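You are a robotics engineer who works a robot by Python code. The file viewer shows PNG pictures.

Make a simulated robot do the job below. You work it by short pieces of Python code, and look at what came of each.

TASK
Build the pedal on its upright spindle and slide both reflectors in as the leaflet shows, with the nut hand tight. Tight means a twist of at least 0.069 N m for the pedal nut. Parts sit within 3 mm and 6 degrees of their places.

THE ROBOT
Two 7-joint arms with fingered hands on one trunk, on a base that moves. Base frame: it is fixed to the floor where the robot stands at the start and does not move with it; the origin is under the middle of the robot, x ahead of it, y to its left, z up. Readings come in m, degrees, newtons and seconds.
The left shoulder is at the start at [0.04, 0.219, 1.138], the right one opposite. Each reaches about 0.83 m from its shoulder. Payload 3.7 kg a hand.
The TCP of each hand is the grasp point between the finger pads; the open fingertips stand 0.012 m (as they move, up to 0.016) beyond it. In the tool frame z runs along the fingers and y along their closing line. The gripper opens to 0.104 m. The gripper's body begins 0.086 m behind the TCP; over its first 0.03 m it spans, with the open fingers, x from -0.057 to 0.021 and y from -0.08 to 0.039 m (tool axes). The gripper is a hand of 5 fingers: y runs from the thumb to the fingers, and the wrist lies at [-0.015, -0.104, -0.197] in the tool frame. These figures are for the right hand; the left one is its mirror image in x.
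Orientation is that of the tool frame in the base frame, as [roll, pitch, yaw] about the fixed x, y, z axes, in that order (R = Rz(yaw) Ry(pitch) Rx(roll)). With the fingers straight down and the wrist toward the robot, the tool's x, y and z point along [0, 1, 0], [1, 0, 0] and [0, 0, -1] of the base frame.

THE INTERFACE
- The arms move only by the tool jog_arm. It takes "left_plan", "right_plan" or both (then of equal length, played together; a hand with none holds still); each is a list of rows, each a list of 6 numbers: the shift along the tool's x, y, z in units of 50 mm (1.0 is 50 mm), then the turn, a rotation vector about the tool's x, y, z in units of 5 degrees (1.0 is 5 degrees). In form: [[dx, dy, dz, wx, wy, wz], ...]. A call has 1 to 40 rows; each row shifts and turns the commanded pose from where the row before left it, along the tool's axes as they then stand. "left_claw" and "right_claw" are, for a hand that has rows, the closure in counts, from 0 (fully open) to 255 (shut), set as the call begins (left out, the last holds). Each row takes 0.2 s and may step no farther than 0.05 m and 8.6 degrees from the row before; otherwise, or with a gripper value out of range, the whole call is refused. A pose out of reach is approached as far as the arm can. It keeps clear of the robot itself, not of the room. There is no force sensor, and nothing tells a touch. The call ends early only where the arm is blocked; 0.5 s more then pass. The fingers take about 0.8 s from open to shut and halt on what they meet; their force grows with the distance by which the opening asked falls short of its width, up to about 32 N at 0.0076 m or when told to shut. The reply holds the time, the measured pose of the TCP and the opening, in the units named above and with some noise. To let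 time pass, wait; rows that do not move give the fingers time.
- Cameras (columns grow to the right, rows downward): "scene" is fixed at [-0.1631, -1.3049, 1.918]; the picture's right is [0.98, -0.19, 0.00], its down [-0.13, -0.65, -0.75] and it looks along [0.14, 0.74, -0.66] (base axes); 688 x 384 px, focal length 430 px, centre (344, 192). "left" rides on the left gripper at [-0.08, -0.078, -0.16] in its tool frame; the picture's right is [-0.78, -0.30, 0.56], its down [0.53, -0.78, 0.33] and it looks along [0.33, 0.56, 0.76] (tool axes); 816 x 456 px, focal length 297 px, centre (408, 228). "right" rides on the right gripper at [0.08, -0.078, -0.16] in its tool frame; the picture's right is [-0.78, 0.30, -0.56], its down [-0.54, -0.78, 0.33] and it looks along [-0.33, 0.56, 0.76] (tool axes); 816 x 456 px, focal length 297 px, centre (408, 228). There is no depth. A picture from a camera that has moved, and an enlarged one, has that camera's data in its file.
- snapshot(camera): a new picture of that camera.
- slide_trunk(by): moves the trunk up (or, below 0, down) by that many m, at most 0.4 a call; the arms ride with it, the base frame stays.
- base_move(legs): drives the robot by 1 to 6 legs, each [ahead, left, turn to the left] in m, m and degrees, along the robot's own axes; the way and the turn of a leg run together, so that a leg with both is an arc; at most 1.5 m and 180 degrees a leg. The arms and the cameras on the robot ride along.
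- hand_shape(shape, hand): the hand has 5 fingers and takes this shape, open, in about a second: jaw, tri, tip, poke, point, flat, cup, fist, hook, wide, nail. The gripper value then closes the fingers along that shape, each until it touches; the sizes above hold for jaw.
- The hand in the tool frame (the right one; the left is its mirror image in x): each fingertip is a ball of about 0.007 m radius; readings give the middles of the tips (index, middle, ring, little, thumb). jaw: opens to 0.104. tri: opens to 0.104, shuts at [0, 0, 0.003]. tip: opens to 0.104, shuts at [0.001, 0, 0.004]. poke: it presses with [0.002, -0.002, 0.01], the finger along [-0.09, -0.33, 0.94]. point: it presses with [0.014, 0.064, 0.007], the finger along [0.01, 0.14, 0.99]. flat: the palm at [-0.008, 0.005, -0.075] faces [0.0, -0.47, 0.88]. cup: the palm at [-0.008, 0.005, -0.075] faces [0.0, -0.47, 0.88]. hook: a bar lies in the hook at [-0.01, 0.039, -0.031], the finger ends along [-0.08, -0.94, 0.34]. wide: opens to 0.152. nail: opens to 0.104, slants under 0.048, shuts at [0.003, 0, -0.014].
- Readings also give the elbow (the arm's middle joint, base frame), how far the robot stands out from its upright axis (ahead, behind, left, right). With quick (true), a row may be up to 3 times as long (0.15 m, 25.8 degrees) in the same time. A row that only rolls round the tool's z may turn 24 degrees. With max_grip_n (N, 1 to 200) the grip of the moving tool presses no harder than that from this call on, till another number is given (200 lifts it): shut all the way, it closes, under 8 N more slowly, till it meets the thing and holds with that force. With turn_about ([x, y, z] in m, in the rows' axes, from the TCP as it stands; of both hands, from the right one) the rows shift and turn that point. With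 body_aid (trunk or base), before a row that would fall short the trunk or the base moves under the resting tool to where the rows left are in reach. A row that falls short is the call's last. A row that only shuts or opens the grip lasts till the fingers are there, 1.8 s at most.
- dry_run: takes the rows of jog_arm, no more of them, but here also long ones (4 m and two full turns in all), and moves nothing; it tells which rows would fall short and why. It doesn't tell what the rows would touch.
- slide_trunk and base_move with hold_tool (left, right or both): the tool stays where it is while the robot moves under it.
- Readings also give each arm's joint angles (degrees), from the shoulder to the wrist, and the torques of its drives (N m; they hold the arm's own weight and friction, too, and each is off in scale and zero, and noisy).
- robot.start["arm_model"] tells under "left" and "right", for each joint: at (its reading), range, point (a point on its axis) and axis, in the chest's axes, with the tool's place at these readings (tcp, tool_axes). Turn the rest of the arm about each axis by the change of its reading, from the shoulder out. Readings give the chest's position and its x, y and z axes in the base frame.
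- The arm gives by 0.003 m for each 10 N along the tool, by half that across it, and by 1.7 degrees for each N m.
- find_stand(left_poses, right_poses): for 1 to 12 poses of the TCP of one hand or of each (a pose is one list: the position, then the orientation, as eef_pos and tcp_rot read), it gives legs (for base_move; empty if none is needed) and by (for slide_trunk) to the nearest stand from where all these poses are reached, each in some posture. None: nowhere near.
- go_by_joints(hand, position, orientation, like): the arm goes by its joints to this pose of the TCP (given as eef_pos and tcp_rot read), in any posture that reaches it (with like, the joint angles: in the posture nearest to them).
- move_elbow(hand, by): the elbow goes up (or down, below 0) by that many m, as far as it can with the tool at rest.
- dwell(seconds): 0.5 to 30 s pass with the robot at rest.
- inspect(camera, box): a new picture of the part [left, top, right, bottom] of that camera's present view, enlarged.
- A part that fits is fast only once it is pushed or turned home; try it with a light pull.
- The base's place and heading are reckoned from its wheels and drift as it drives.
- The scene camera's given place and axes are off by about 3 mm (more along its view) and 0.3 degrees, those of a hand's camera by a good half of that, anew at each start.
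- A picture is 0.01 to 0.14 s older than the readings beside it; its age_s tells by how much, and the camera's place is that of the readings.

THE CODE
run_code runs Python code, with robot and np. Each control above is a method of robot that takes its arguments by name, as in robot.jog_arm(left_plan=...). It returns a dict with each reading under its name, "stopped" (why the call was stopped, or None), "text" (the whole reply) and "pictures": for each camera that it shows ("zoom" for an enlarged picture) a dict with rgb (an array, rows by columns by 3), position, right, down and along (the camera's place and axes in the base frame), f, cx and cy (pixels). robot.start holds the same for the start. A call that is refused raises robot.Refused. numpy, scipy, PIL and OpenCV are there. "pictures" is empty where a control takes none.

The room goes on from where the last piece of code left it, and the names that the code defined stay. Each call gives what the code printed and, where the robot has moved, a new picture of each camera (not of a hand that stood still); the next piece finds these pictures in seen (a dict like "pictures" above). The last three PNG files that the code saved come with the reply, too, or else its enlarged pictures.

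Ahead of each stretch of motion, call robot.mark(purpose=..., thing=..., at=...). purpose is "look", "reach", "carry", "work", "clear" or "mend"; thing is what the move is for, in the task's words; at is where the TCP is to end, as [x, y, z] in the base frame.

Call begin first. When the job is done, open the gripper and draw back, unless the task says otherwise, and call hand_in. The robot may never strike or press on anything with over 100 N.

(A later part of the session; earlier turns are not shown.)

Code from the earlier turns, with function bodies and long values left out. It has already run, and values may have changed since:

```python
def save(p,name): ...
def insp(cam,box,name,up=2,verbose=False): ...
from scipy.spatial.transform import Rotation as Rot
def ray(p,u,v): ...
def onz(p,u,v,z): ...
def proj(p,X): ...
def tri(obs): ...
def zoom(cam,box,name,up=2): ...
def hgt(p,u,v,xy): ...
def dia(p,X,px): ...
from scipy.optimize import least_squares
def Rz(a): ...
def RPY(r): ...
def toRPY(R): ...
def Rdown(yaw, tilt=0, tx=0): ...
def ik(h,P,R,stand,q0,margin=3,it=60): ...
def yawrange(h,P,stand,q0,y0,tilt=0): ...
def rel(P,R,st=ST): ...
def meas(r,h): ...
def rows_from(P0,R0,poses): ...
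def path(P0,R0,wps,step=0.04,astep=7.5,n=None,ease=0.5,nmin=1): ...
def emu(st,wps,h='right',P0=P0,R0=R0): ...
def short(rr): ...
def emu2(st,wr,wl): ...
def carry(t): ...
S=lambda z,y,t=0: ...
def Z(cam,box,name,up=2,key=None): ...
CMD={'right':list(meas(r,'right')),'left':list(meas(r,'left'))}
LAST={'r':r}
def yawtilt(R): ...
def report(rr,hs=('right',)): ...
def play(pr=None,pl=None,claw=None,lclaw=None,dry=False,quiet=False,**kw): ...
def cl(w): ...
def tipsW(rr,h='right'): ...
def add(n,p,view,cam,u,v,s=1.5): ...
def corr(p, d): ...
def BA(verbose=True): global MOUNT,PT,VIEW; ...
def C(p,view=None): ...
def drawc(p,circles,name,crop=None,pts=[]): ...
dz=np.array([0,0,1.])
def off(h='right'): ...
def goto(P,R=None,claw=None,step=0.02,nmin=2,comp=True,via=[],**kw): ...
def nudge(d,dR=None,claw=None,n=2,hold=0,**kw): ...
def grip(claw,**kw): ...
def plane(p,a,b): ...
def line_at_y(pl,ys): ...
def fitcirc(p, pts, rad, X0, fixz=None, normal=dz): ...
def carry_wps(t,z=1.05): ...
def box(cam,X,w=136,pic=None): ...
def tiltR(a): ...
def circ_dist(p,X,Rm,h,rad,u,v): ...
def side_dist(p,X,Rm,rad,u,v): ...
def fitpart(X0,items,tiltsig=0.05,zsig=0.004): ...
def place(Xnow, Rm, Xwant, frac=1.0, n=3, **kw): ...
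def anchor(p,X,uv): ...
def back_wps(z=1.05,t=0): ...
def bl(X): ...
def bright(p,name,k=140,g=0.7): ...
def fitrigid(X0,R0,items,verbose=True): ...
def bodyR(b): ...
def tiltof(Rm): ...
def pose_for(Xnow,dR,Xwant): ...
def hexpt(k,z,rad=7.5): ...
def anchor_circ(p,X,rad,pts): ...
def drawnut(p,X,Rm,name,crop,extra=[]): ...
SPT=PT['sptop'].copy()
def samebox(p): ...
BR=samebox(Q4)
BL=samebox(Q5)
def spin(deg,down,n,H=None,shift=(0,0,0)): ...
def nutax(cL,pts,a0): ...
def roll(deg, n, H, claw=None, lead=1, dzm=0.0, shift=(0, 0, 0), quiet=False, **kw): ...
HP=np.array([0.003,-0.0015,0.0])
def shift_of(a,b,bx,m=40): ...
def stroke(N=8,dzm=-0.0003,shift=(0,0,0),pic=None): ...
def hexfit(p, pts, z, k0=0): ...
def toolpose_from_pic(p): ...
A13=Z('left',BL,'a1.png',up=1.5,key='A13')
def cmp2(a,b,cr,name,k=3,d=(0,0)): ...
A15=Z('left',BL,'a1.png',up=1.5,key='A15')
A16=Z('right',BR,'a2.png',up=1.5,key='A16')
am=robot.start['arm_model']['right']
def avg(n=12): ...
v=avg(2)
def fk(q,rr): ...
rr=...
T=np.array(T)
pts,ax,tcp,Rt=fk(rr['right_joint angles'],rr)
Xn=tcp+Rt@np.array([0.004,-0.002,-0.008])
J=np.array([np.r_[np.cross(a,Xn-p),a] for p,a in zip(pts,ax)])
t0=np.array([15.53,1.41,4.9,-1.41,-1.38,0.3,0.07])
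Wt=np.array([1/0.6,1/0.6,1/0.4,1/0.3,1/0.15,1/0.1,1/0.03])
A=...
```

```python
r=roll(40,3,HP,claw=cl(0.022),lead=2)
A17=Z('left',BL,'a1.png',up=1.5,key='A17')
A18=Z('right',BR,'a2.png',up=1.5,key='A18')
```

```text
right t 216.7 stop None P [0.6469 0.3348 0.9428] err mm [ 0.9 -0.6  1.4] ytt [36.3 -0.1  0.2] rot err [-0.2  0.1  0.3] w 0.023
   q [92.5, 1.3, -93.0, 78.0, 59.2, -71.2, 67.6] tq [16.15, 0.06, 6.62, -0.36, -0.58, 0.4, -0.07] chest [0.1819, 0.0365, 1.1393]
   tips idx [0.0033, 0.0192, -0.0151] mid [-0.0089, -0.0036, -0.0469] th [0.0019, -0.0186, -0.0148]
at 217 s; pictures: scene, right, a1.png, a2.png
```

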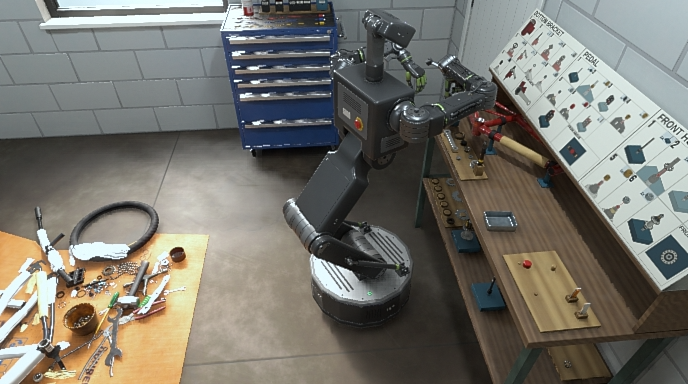

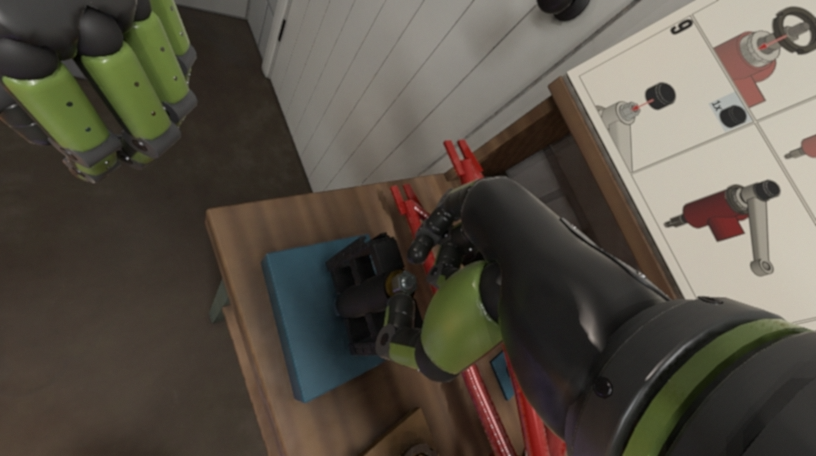

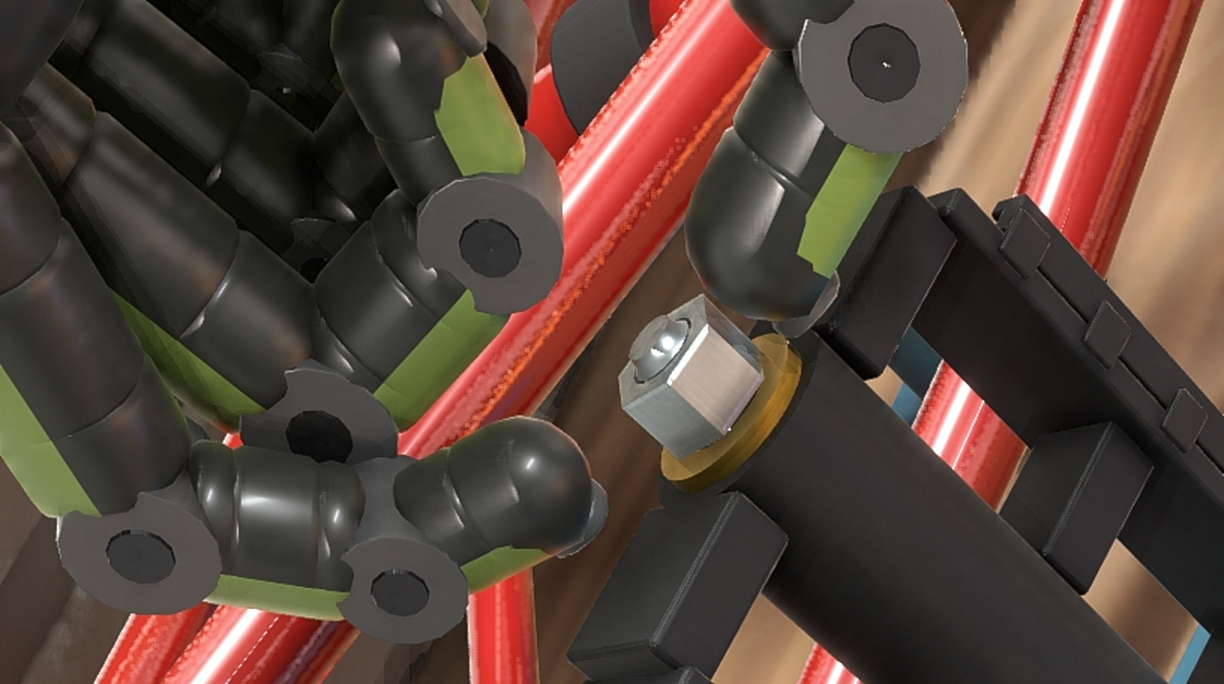

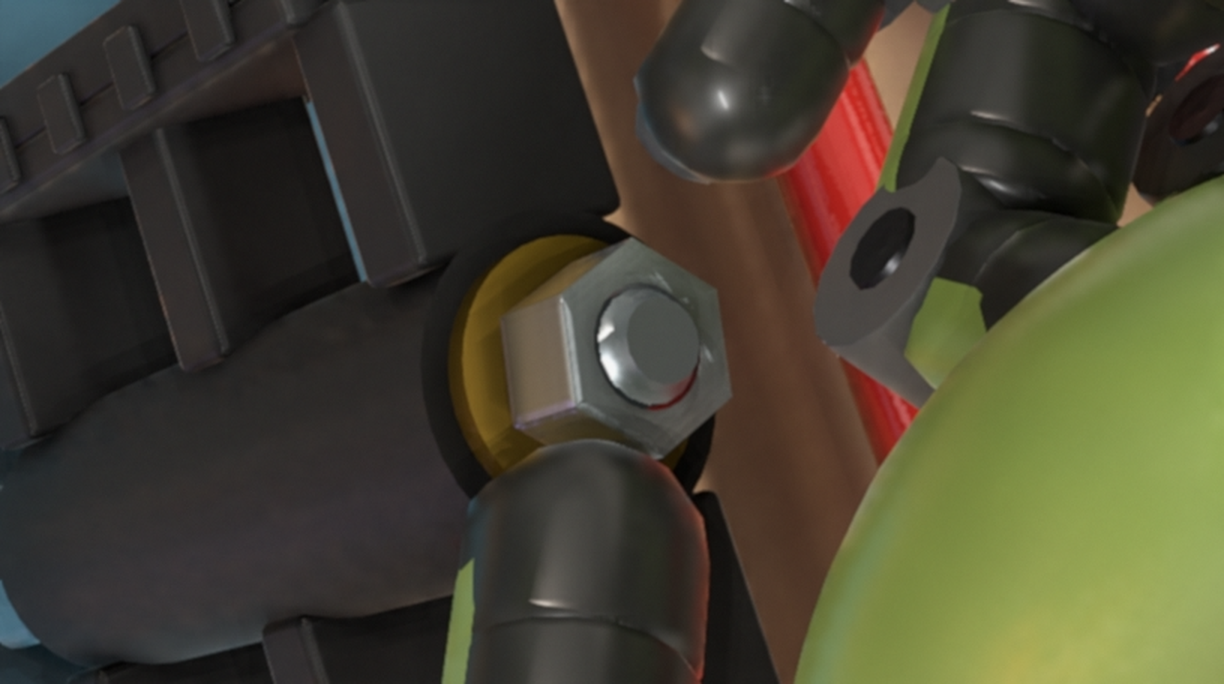

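```python
x18=hexfit(A18,[(633,238),(559,296),(575,408),(660,458),(733,395),(718,288)],SPT[2]-0.002)
P_,R_=toolpose_from_pic(A18); print('nut in tool',np.round(R_.T@(np.r_[x18[:2],SPT[2]-0.002]-P_)*1000,1))
P,R=CMD['right']; ps=[(P+R@np.array([0,-0.0006,0]),R)]*3
Pp=ps[0][0]+R@HP
for k in range(1,7):
    Rk=Rz(-7*k)@R; ps.append((Pp-Rk@(HP-np.array([0.0002*k,0,0])),Rk))
r=play(ps,claw=255,max_grip_n=200)
A19=Z('left',BL,'a1.png',up=1.5,key='A19')
A20=Z('right',BR,'a2.png',up=1.5,key='A20')
cmp2(A17,A19,(580,270,830,520),'cmp.png')
d=np.array(r['right_joint torques'])-t0; x,*_=np.linalg.lstsq(A*Wt[:,None],d*Wt,rcond=None); print('F,Mz',np.round(x,3))
```

```text
centre [0.6425 0.3369] corner bearing mod 60: 7.0 [-0.12 -0.13  0.26 -0.12  0.22  0.08  0.29  0.08 -0.26  0.09 -0.38 -0.  ]
nut in tool [  3.6  -2.6 -13.2]
right t 219.8 stop None P [0.6444 0.3324 0.9442] err mm [ 0.6 -2.3  2.8] ytt [-5.5 -0.3  0.2] rot err [-0.28  0.23  0.5 ] w 0.0042
   q [92.0, -12.6, -92.2, 62.7, 56.9, -96.0, 100.1] tq [13.64, -1.04, 4.9, 0.0, -0.42, 0.64, 0.1] chest [0.1813, 0.0353, 1.1387]
   tips idx [0.0028, 0.0106, -0.0119] mid [-0.0089, -0.0016, -0.0594] th [-0.0022, -0.0131, -0.0152]
F,Mz [-4.051  1.347 -2.582 -0.108]
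at 220 s; pictures: scene, right, a1.png, a2.png, cmp.png
```

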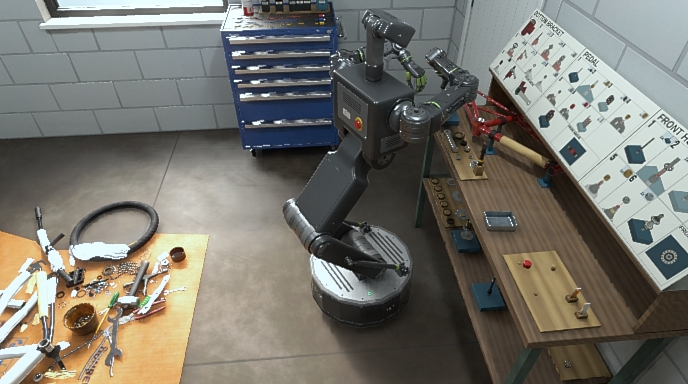

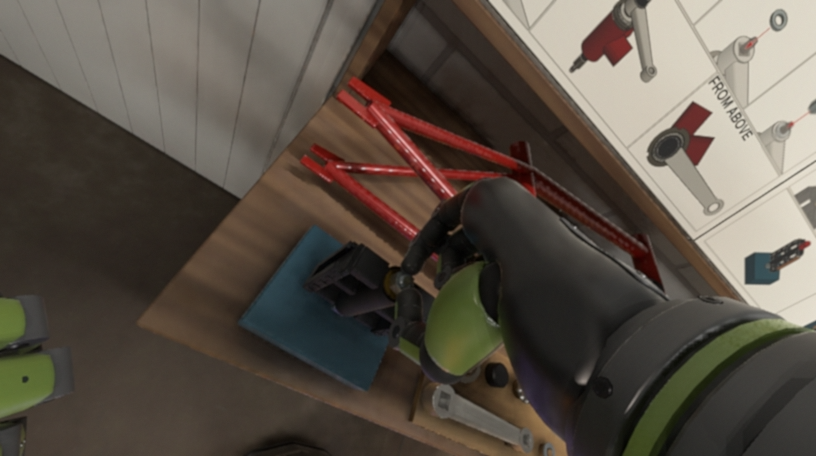

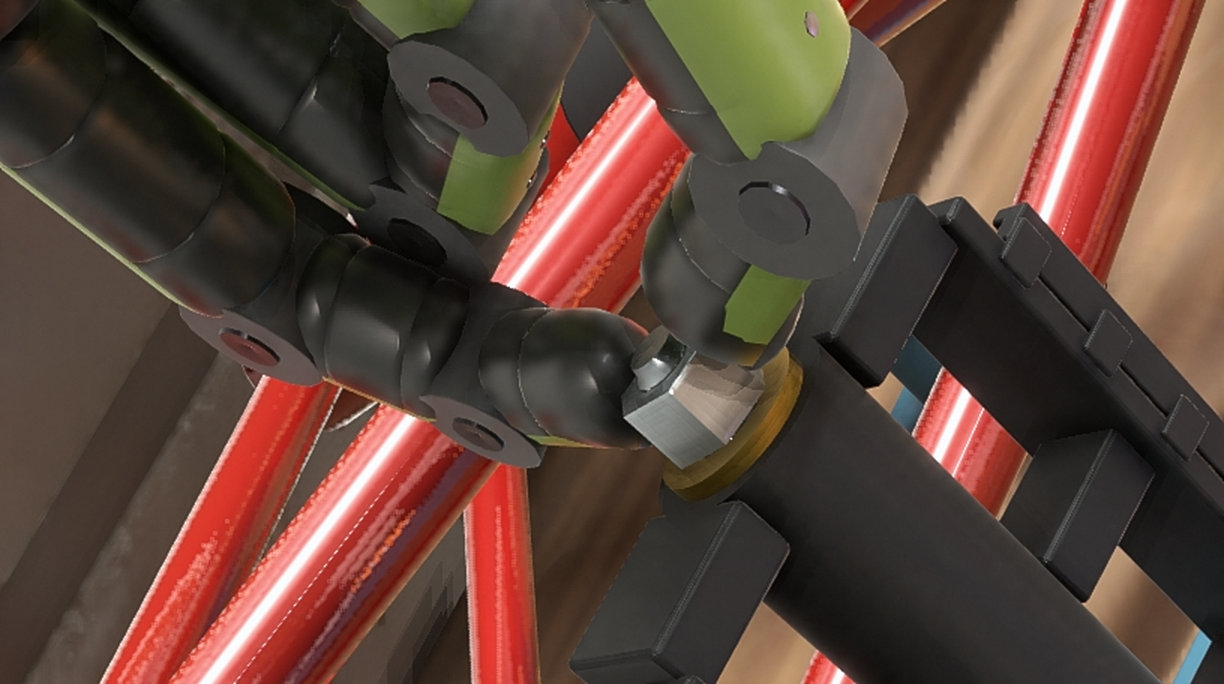

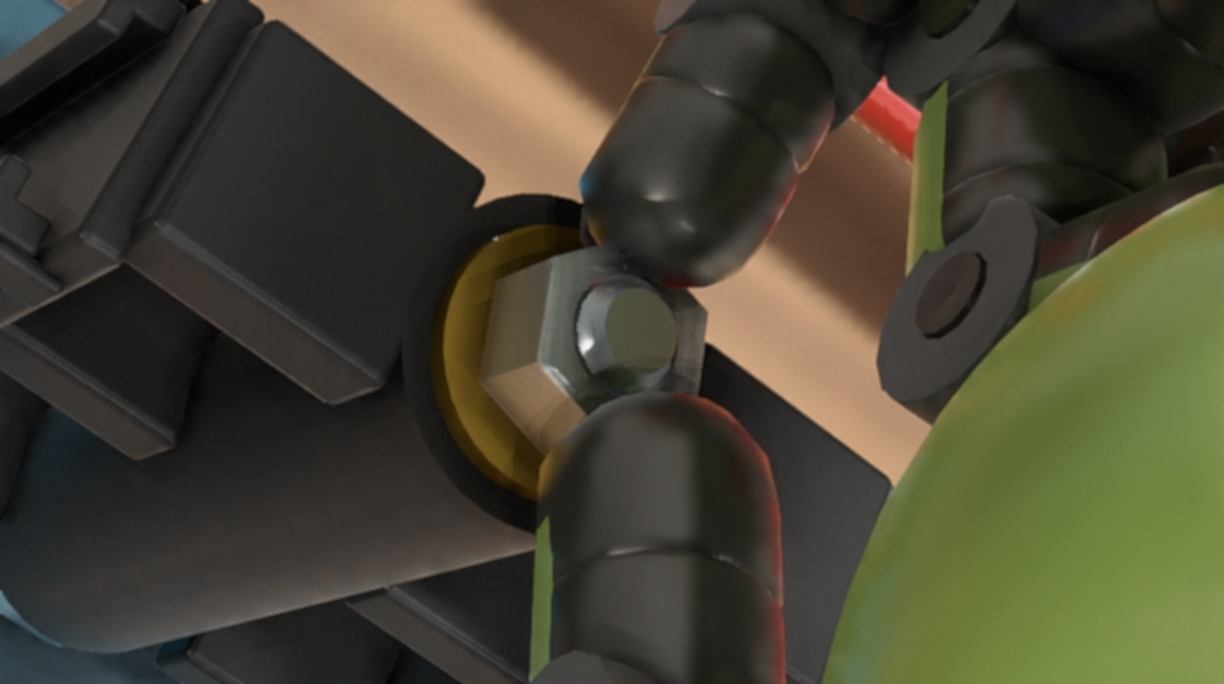

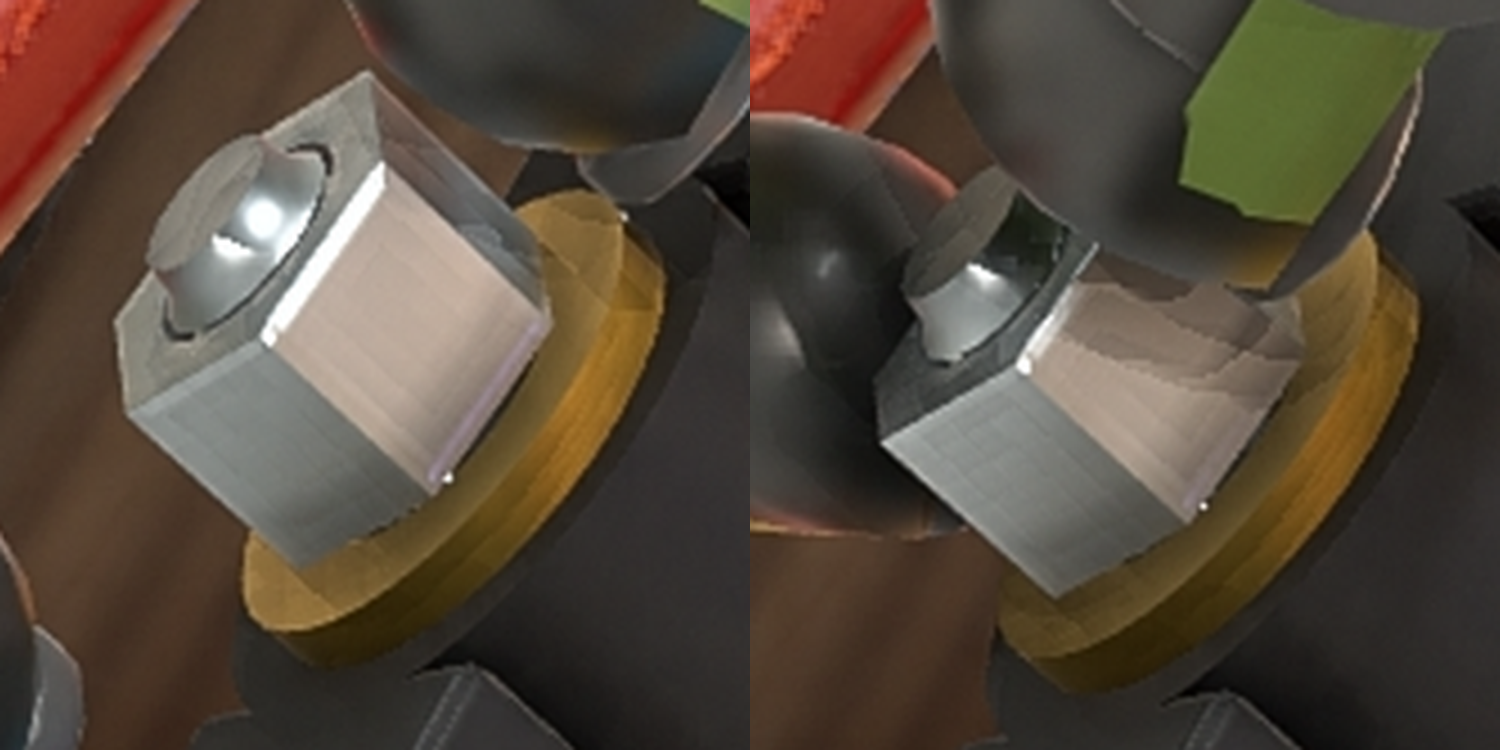

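```python
T2=[];F2=[];W2=[]
for i in range(4):
    rr=robot.dwell(seconds=0.5); T2.append(rr['right_joint torques']); F2.append(rr['right_fingertips']); W2.append(rr['right_gripper_width'])
T2=np.array(T2); print(T2,W2); print(np.mean(F2,0)[[0,4]])
d=T2.mean(0)-t0; x,*_=np.linalg.lstsq(A*Wt[:,None],d*Wt,rcond=None); print('F,Mz',np.round(x,3),np.round(d-A@x,2))
```

```text
[[13.9  -1.05  4.73  0.04 -0.46  0.82  0.08]
 [13.96 -0.82  4.94  0.5  -0.46  1.08  0.15]
 [13.95 -1.3   4.94  0.1  -0.53  1.21  0.14]
 [13.95 -1.38  4.97  0.16 -0.54  1.23  0.17]] [0.0042, 0.0038, 0.0038, 0.0038]
[[ 0.0028  0.0106 -0.0119]
 [-0.0014 -0.0127 -0.015 ]]
F,Mz [-3.539  3.322 -3.007 -0.067] [ 0.3   0.29 -0.31  0.26 -0.01  0.01  0.  ]
at 222 s; pictures: scene
```

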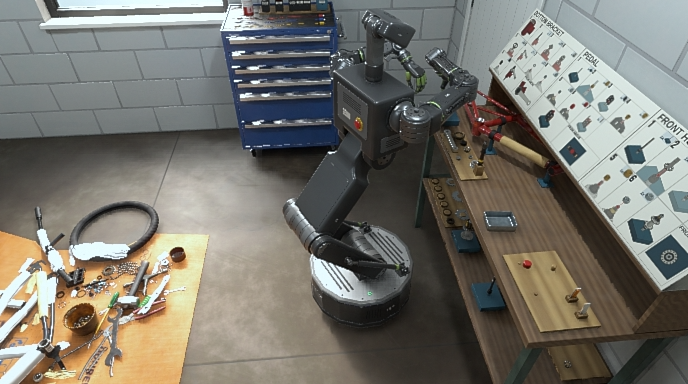

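```python
CAP=np.array([0.5763,-0.5554,0.8428])
P,R=CMD['right']
wp=[(P+dz*0.045,R),((0.66,0.24,1.025),Rdown(-8)),((0.675,0.1,1.04),Rdown(-10)),((0.69,-0.10,1.045),Rdown(-15)),((0.675,-0.32,1.03),Rdown(-28)),((0.61,-0.50,0.95),Rdown(-42)),(CAP+dz*0.045,Rdown(-45))]
ps=[(P,R)]*2+path(P,R,wp,step=0.045)
print(len(ps))
if play(ps,dry=True):
    robot.mark(purpose='reach',thing='red cap',at=[float(x) for x in CAP])
    r=play(ps,claw=cl(0.032))
    r=robot.hand_shape(shape='tri',hand='right'); LAST['r']=r; report(r)
    p=robot.snapshot(camera='right')['pictures']['right']
    B1=Z('right',box('right',CAP,136,p),'a1.png',up=1.5,key='cB1')
    B2=Z('left',BL,'a2.png',up=1.5,key='cB2')
```

```text
29
dry: every row is in reach
right t 229.6 stop None P [ 0.5786 -0.5569  0.8904] err mm [ 2.3 -1.5  2.6] ytt [-44.9  -0.3   0.2] rot err [-0.07  0.35  0.1 ] w 0.0325
   q [114.9, 134.3, -104.2, 107.8, 50.4, -71.1, 42.3] tq [-2.39, -6.31, 6.39, 2.07, -0.58, 0.49, 0.01] chest [0.1806, 0.0326, 1.1403]
   tips idx [0.0022, 0.0234, -0.0139] mid [-0.0089, -0.0028, -0.0466] th [0.0009, -0.0241, -0.0149]
right t 230.5 stop None P [ 0.5786 -0.5568  0.8903] err mm [ 2.3 -1.4  2.5] ytt [-45.   -0.2   0.2] rot err [-0.    0.28 -0.  ] w 0.0968
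   q [114.9, 134.3, -104.2, 107.8, 50.4, -71.1, 42.4] tq [-2.81, -6.37, 6.36, 2.23, -0.6, 0.5, 0.01] chest [0.1806, 0.0325, 1.1403]
   tips idx [0.0074, 0.0559, 0.0048] mid [-0.0088, 0.0553, 0.0037] th [0.0017, -0.058, 0.002]
at 230 s; pictures: scene, right, a1.png, a2.png
```

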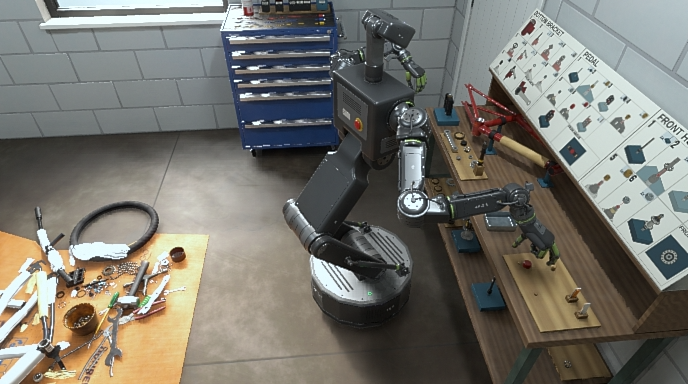

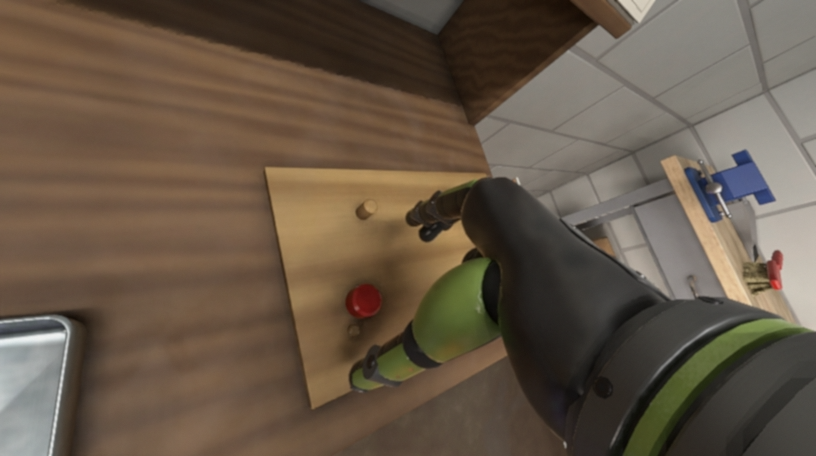

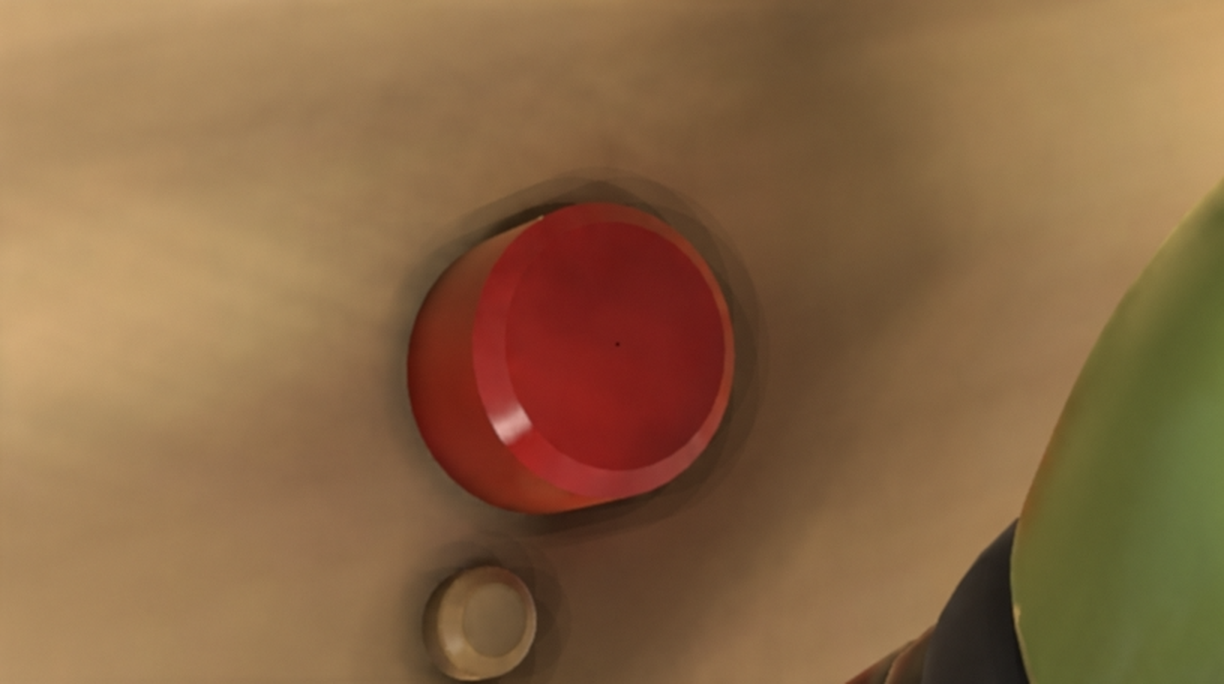

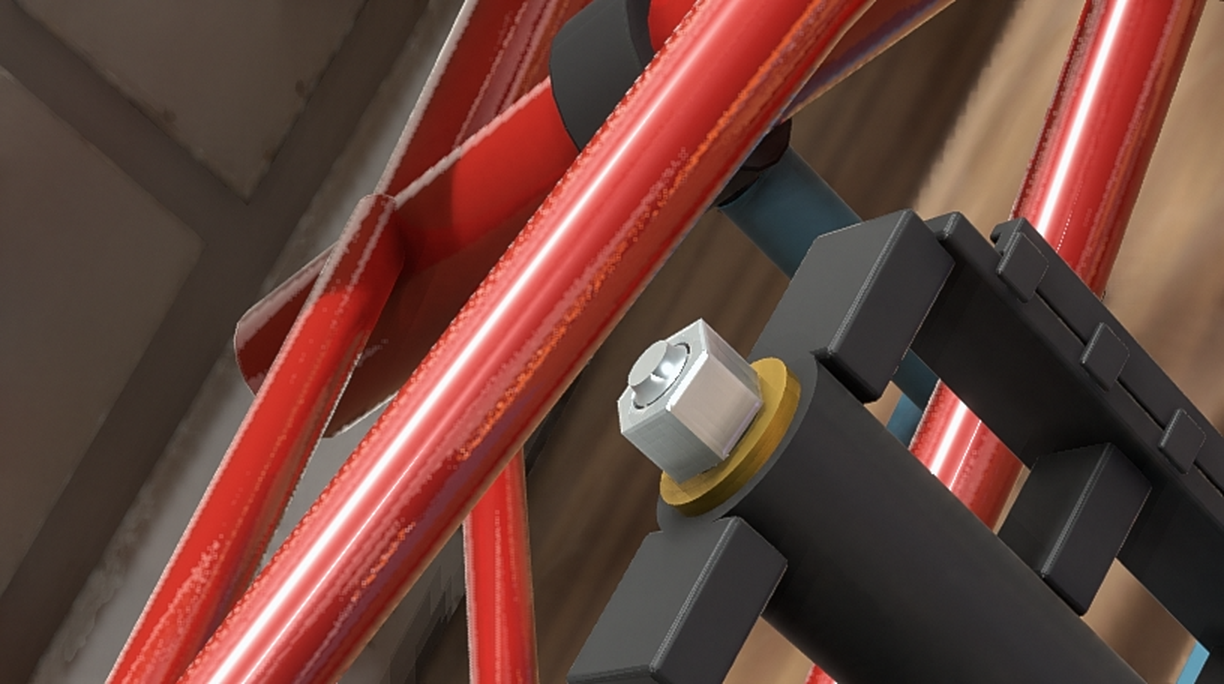

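```python
c=C(B1)
for z in (0.840,0.8428,0.845):
    X=onz(c,617,344,z); print(z,X,[round(np.linalg.norm(onz(c,*q,z)-X)*1000,2) for q in [(505,340),(608,222),(726,345),(622,470)]],[round(np.linalg.norm(onz(c,*q,z-0.002)-(X-dz*0.002))*1000,2) for q in [(472,345),(598,203),(735,350),(610,499)]])
def capfit(c,zb=0.8275):
    def f(x):
        X=np.array([x[0],x[1],zb]); I=np.eye(3); o=[]
        o+=[circ_dist(c,X,I,0,x[3],*q) for q in [(407,370),(420,305),(425,445),(470,493),(530,514),(460,255)]]
        o+=[circ_dist(c,X,I,x[2],x[4],*q) for q in [(505,340),(608,222),(726,345),(622,470),(535,255),(540,435)]]
        o+=[circ_dist(c,X,I,x[5],x[3],*q) for q in [(472,345),(598,203),(735,350),(610,499),(500,260),(495,430)]]
        o+=list(proj(c,X+dz*x[2])-np.array([617,344])); return o
    s=least_squares(f,[0.576,-0.555,0.015,0.0115,0.0095,0.013],x_scale=0.001); print(s.x,np.round(s.fun,1)); return s.x
xc=capfit(c); print('peg',onz(c,492,620,0.832))
```

```text
0.84 [ 0.5776 -0.5573  0.84  ] [np.float64(10.54), np.float64(10.56), np.float64(10.78), np.float64(10.57)] [np.float64(12.65), np.float64(12.6), np.float64(12.81), np.float64(12.75)]
0.8428 [ 0.5776 -0.5558  0.8428] [np.float64(10.4), np.float64(10.42), np.float64(10.64), np.float64(10.43)] [np.float64(12.47), np.float64(12.44), np.float64(12.66), np.float64(12.58)]
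0.845 [ 0.5777 -0.5546  0.845 ] [np.float64(10.29), np.float64(10.31), np.float64(10.53), np.float64(10.32)] [np.float64(12.33), np.float64(12.31), np.float64(12.54), np.float64(12.45)]
[ 0.5776 -0.5556  0.0158  0.0125  0.0105  0.0139] [-0.5  0.6  0.6 -0.8 -0.3  0.3 -0.4 -0.5  0.8 -1.2  1.3  0.2  0.8 -0.5  0.5  0.7 -2.3  0.8  0.7  0.4]
peg [ 0.5597 -0.5423  0.832 ]
at 230 s; pictures: none, as the robot has not moved
```

```python
CAP=np.array([xc[0],xc[1],0.8275+xc[2]])
Rg=Rdown(-85); Pg=np.array([CAP[0],CAP[1],0.8425])-Rg@np.array([0,0.0008,0])
o=off()*np.array([0.6,0.6,0.5])
ps=path(*CMD['right'],[(Pg-o+dz*0.022,Rg),(Pg-o,Rg)],step=0.012)
print(len(ps))
if play(ps,dry=True):
    r=play(ps,claw=cl(0.042))
    B3=Z('right',[316,224,492,322],'a1.png',up=1.5,key='cB3')
```

```text
9
dry: every row is in reach
right t 232.7 stop None P [ 0.5806 -0.5553  0.8437] err mm [ 4.4 -1.4  2.4] ytt [-85.   -0.2   0.1] rot err [ 0.08  0.21 -0.  ] w 0.0411
   q [122.6, 125.4, -120.6, 104.9, 34.6, -91.6, 88.8] tq [-0.6, -7.31, 6.16, 2.05, -0.82, 0.14, -0.03] chest [0.1806, 0.0325, 1.1382]
   tips idx [0.0083, 0.0285, 0.0039] mid [-0.0093, 0.0285, 0.0041] th [0.0006, -0.029, 0.003]
at 233 s; pictures: scene, right, a1.png
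```

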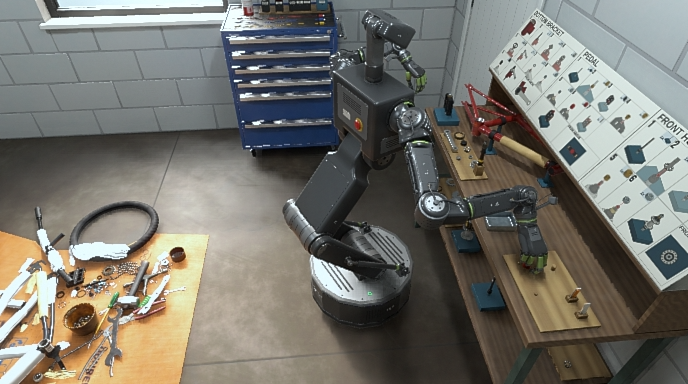

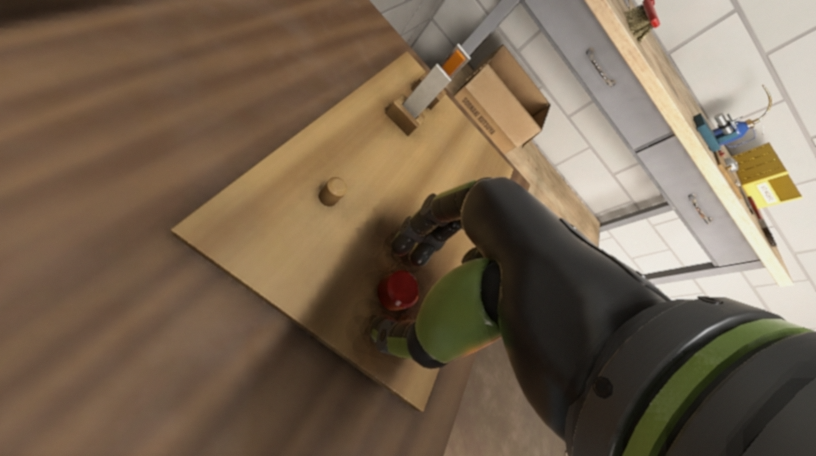

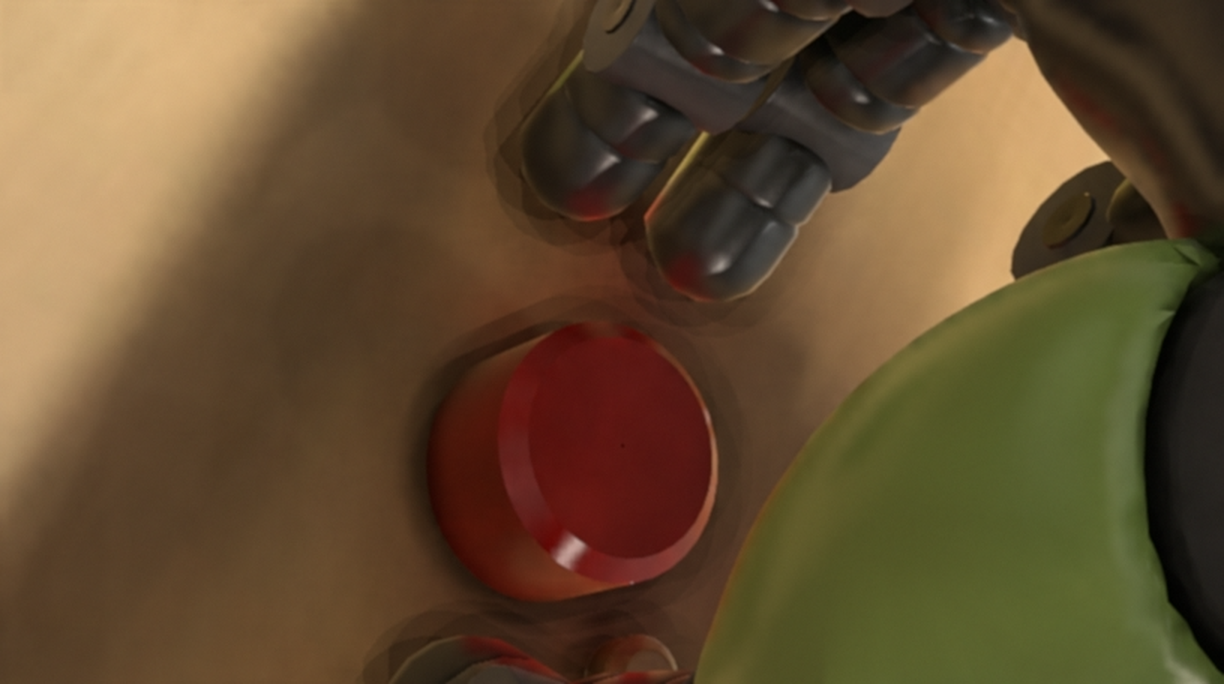

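```python
c=C(B3); X=onz(c,622,445,CAP[2]); P_,R_=toolpose_from_pic(B3); Pm,Rm=meas(r,'right')
print(X,P_,Pm,'cap in tool',np.round(R_.T@(X-P_)*1000,1),np.round(Rm.T@(X-Pm)*1000,1))
print(tri([(C(B1),617,344),(c,622,445)]))
ft=np.array(r['right_fingertips'])
drawc(c,[(X,0.0105),(X-dz*0.002,0.0125),(X-dz*0.0158,0.0125)]+[(P_+R_@ft[i],0.0075,np.array([c['right'],c['down'],c['along']]).T) for i in (0,1,4)],'cmp.png')
```

```text
[ 0.576  -0.5555  0.8433] [ 0.5795 -0.5548  0.8445] [ 0.5806 -0.5553  0.8437] cap in tool [-3.5  0.4  1.2] [-4.6 -0.2  0.4]
(array([ 0.5778, -0.5536,  0.8469]), [np.float64(2.807218221640655e-06), np.float64(2.8072182215636377e-06)])
at 233 s; pictures: cmp.png
```

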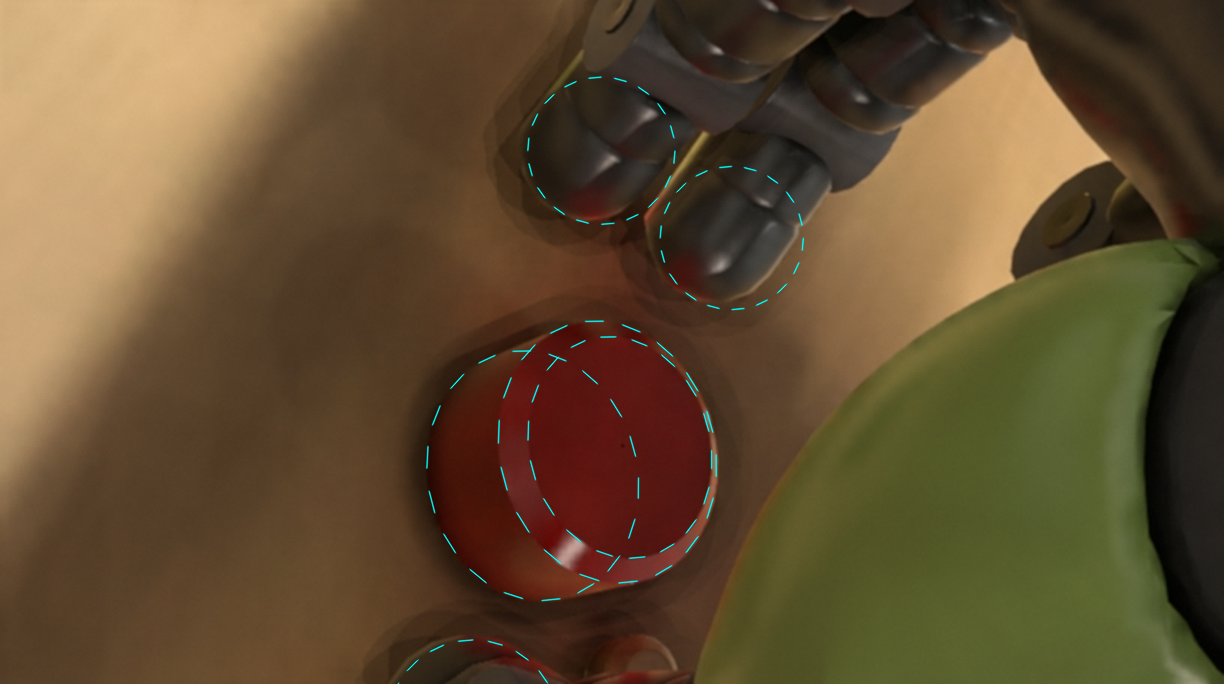

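```python
R=CMD['right'][1]
r=nudge(R@np.array([-0.0042,0,0])-dz*0.0015,n=2,claw=cl(0.034))
B4=Z('right',[316,224,492,322],'a1.png',up=1.5,key='cB4')
r=grip(255,max_grip_n=14)
B5=Z('right',[316,224,492,322],'a2.png',up=1.5,key='cB5')
```

```text
right t 233.6 stop None P [ 0.5765 -0.5541  0.8423] err mm [4.5 0.2 2.5] ytt [-84.9  -0.2   0.1] rot err [0.08 0.21 0.1 ] w 0.0323
   q [122.2, 126.3, -120.4, 105.5, 34.4, -91.3, 88.8] tq [-1.27, -7.24, 6.29, 2.18, -0.72, 0.04, -0.07] chest [0.1805, 0.0326, 1.1382]
   tips idx [0.0089, 0.0236, 0.0044] mid [-0.008, 0.0239, 0.0042] th [0.0, -0.0239, 0.0026]
right t 235.1 stop None P [ 0.5765 -0.5541  0.8424] err mm [4.5 0.2 2.6] ytt [-84.9  -0.2   0.1] rot err [0.08 0.21 0.1 ] w 0.0182
   q [122.2, 126.3, -120.4, 105.5, 34.4, -91.3, 88.8] tq [-0.95, -7.79, 6.15, 2.08, -0.74, 0.06, -0.05] chest [0.1805, 0.0326, 1.1382]
   tips idx [0.009, 0.0174, 0.0039] mid [-0.0091, 0.0141, 0.0043] th [-0.001, -0.0163, 0.0022]
at 235 s; pictures: scene, right, a1.png, a2.png
```

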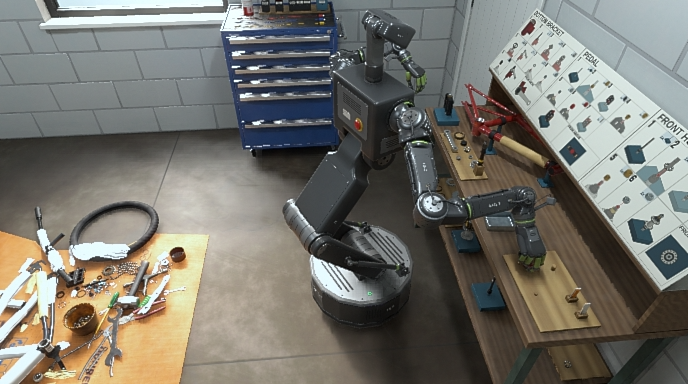

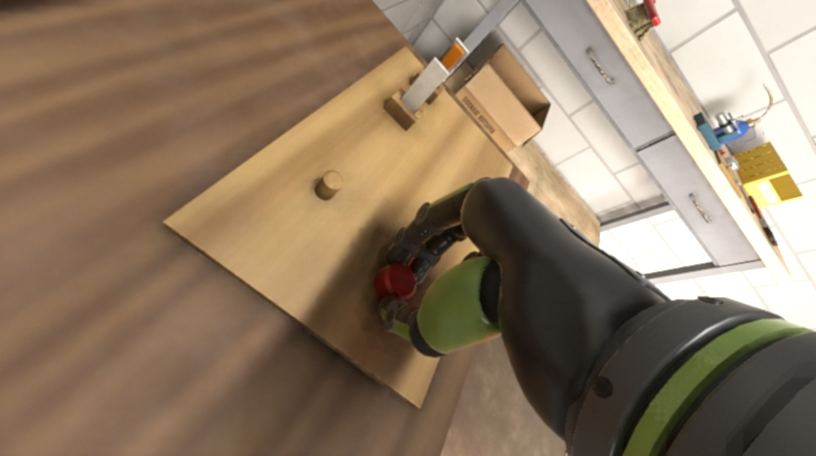

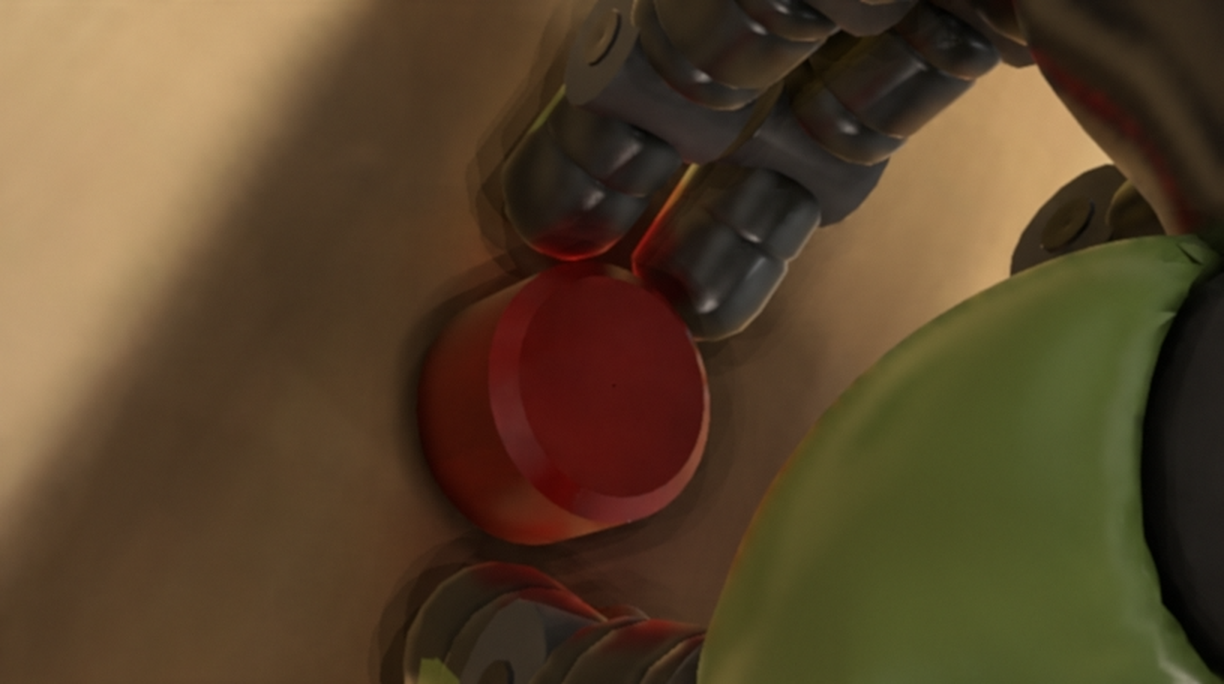

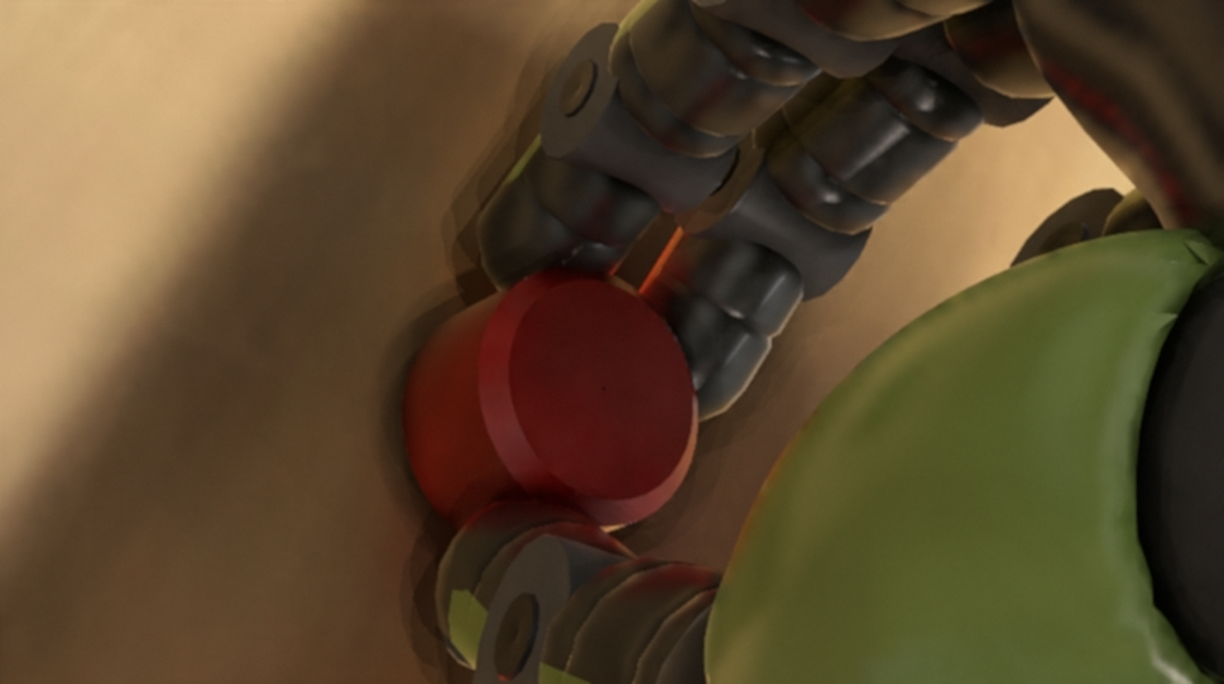

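```python
P,R=CMD['right']
HOV=np.array([SPT[0],SPT[1],0.980])
wp=[(P+dz*0.03,R),((0.605,-0.52,0.95),Rdown(-62)),((0.675,-0.32,1.03),Rdown(-32)),((0.69,-0.10,1.045),Rdown(-5)),((0.67,0.10,1.04),Rdown(17)),(HOV+np.array([0,-0.05,0.03]),Rdown(40)),(HOV,Rdown(45))]
ps=[(P+dz*0.005,R)]+path(P+dz*0.005,R,wp,step=0.042)
print(len(ps))
if play(ps,dry=True):
    robot.mark(purpose='carry',thing='red cap',at=[float(SPT[0]),float(SPT[1]),0.961])
    r=play(ps)
    B6=Z('right',[316,224,492,322],'a1.png',up=1.5,key='cB6')
    B7=Z('left',[237,46,393,133],'a2.png',up=1.5,key='cB7')
```

```text
28
dry: every row is in reach
right t 241.9 stop None P [0.6431 0.3363 0.9806] err mm [-0.  -0.1  0.6] ytt [45.   0.1  0.2] rot err [-0.07  0.21  0.  ] w 0.0169
   q [100.8, 3.2, -97.2, 79.1, 70.7, -63.7, 59.2] tq [16.5, 1.66, 6.33, -1.16, -0.58, 0.4, -0.05] chest [0.1835, 0.0357, 1.1395]
   tips idx [0.0091, 0.0161, 0.0041] mid [-0.0088, 0.0121, 0.003] th [0.0003, -0.0154, 0.0027]
at 242 s; pictures: scene, right, a1.png, a2.png
```

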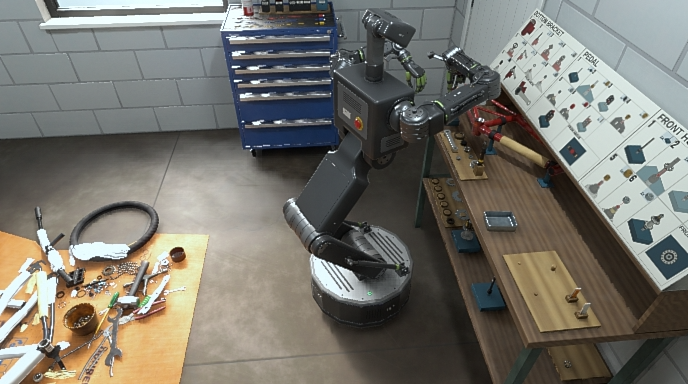

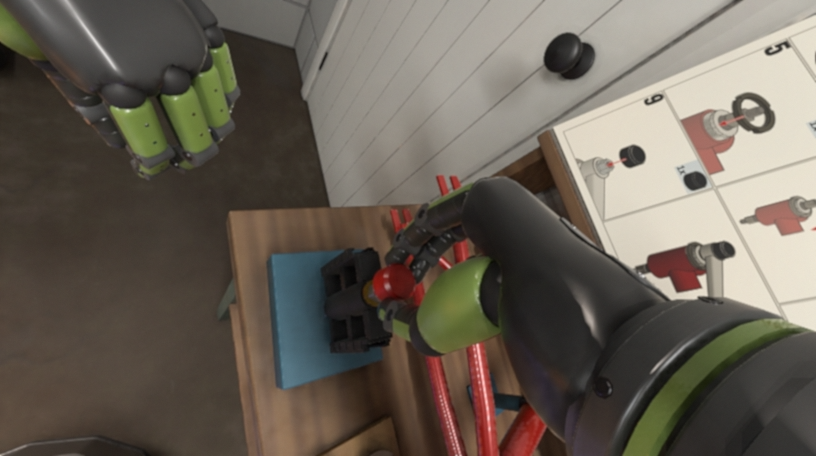

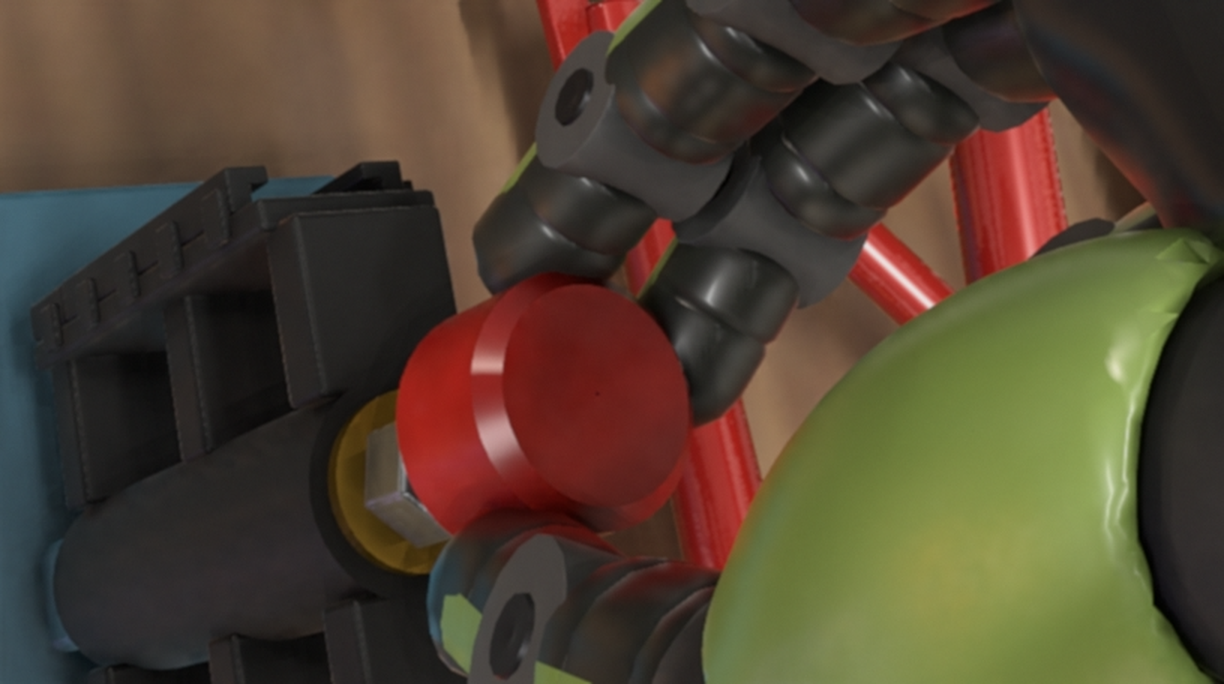

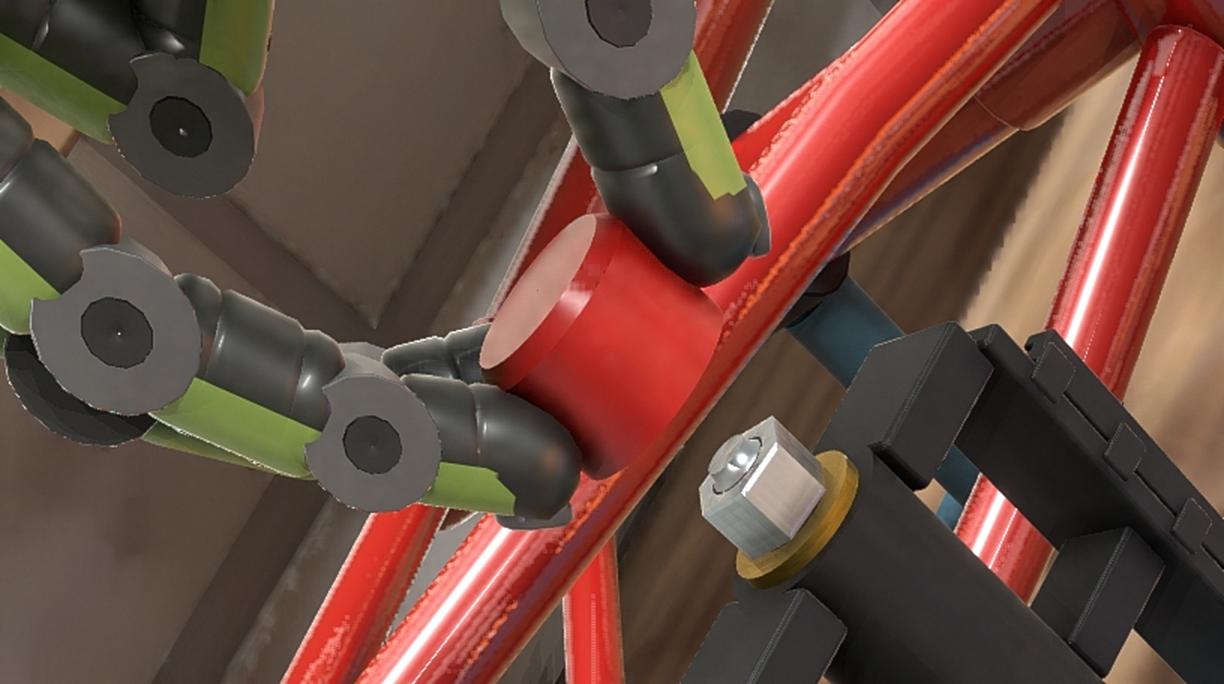

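```python
B8=Z('right',[356,258,432,310],'a1.png',up=1.5,key='cB8')
B9=Z('left',[290,66,358,126],'a2.png',up=1.5,key='cB9')
print(B8['rgb'].shape,B9['rgb'].shape)
```

```text
(684, 1224, 3) (684, 1224, 3)
at 242 s; pictures: a1.png, a2.png
```

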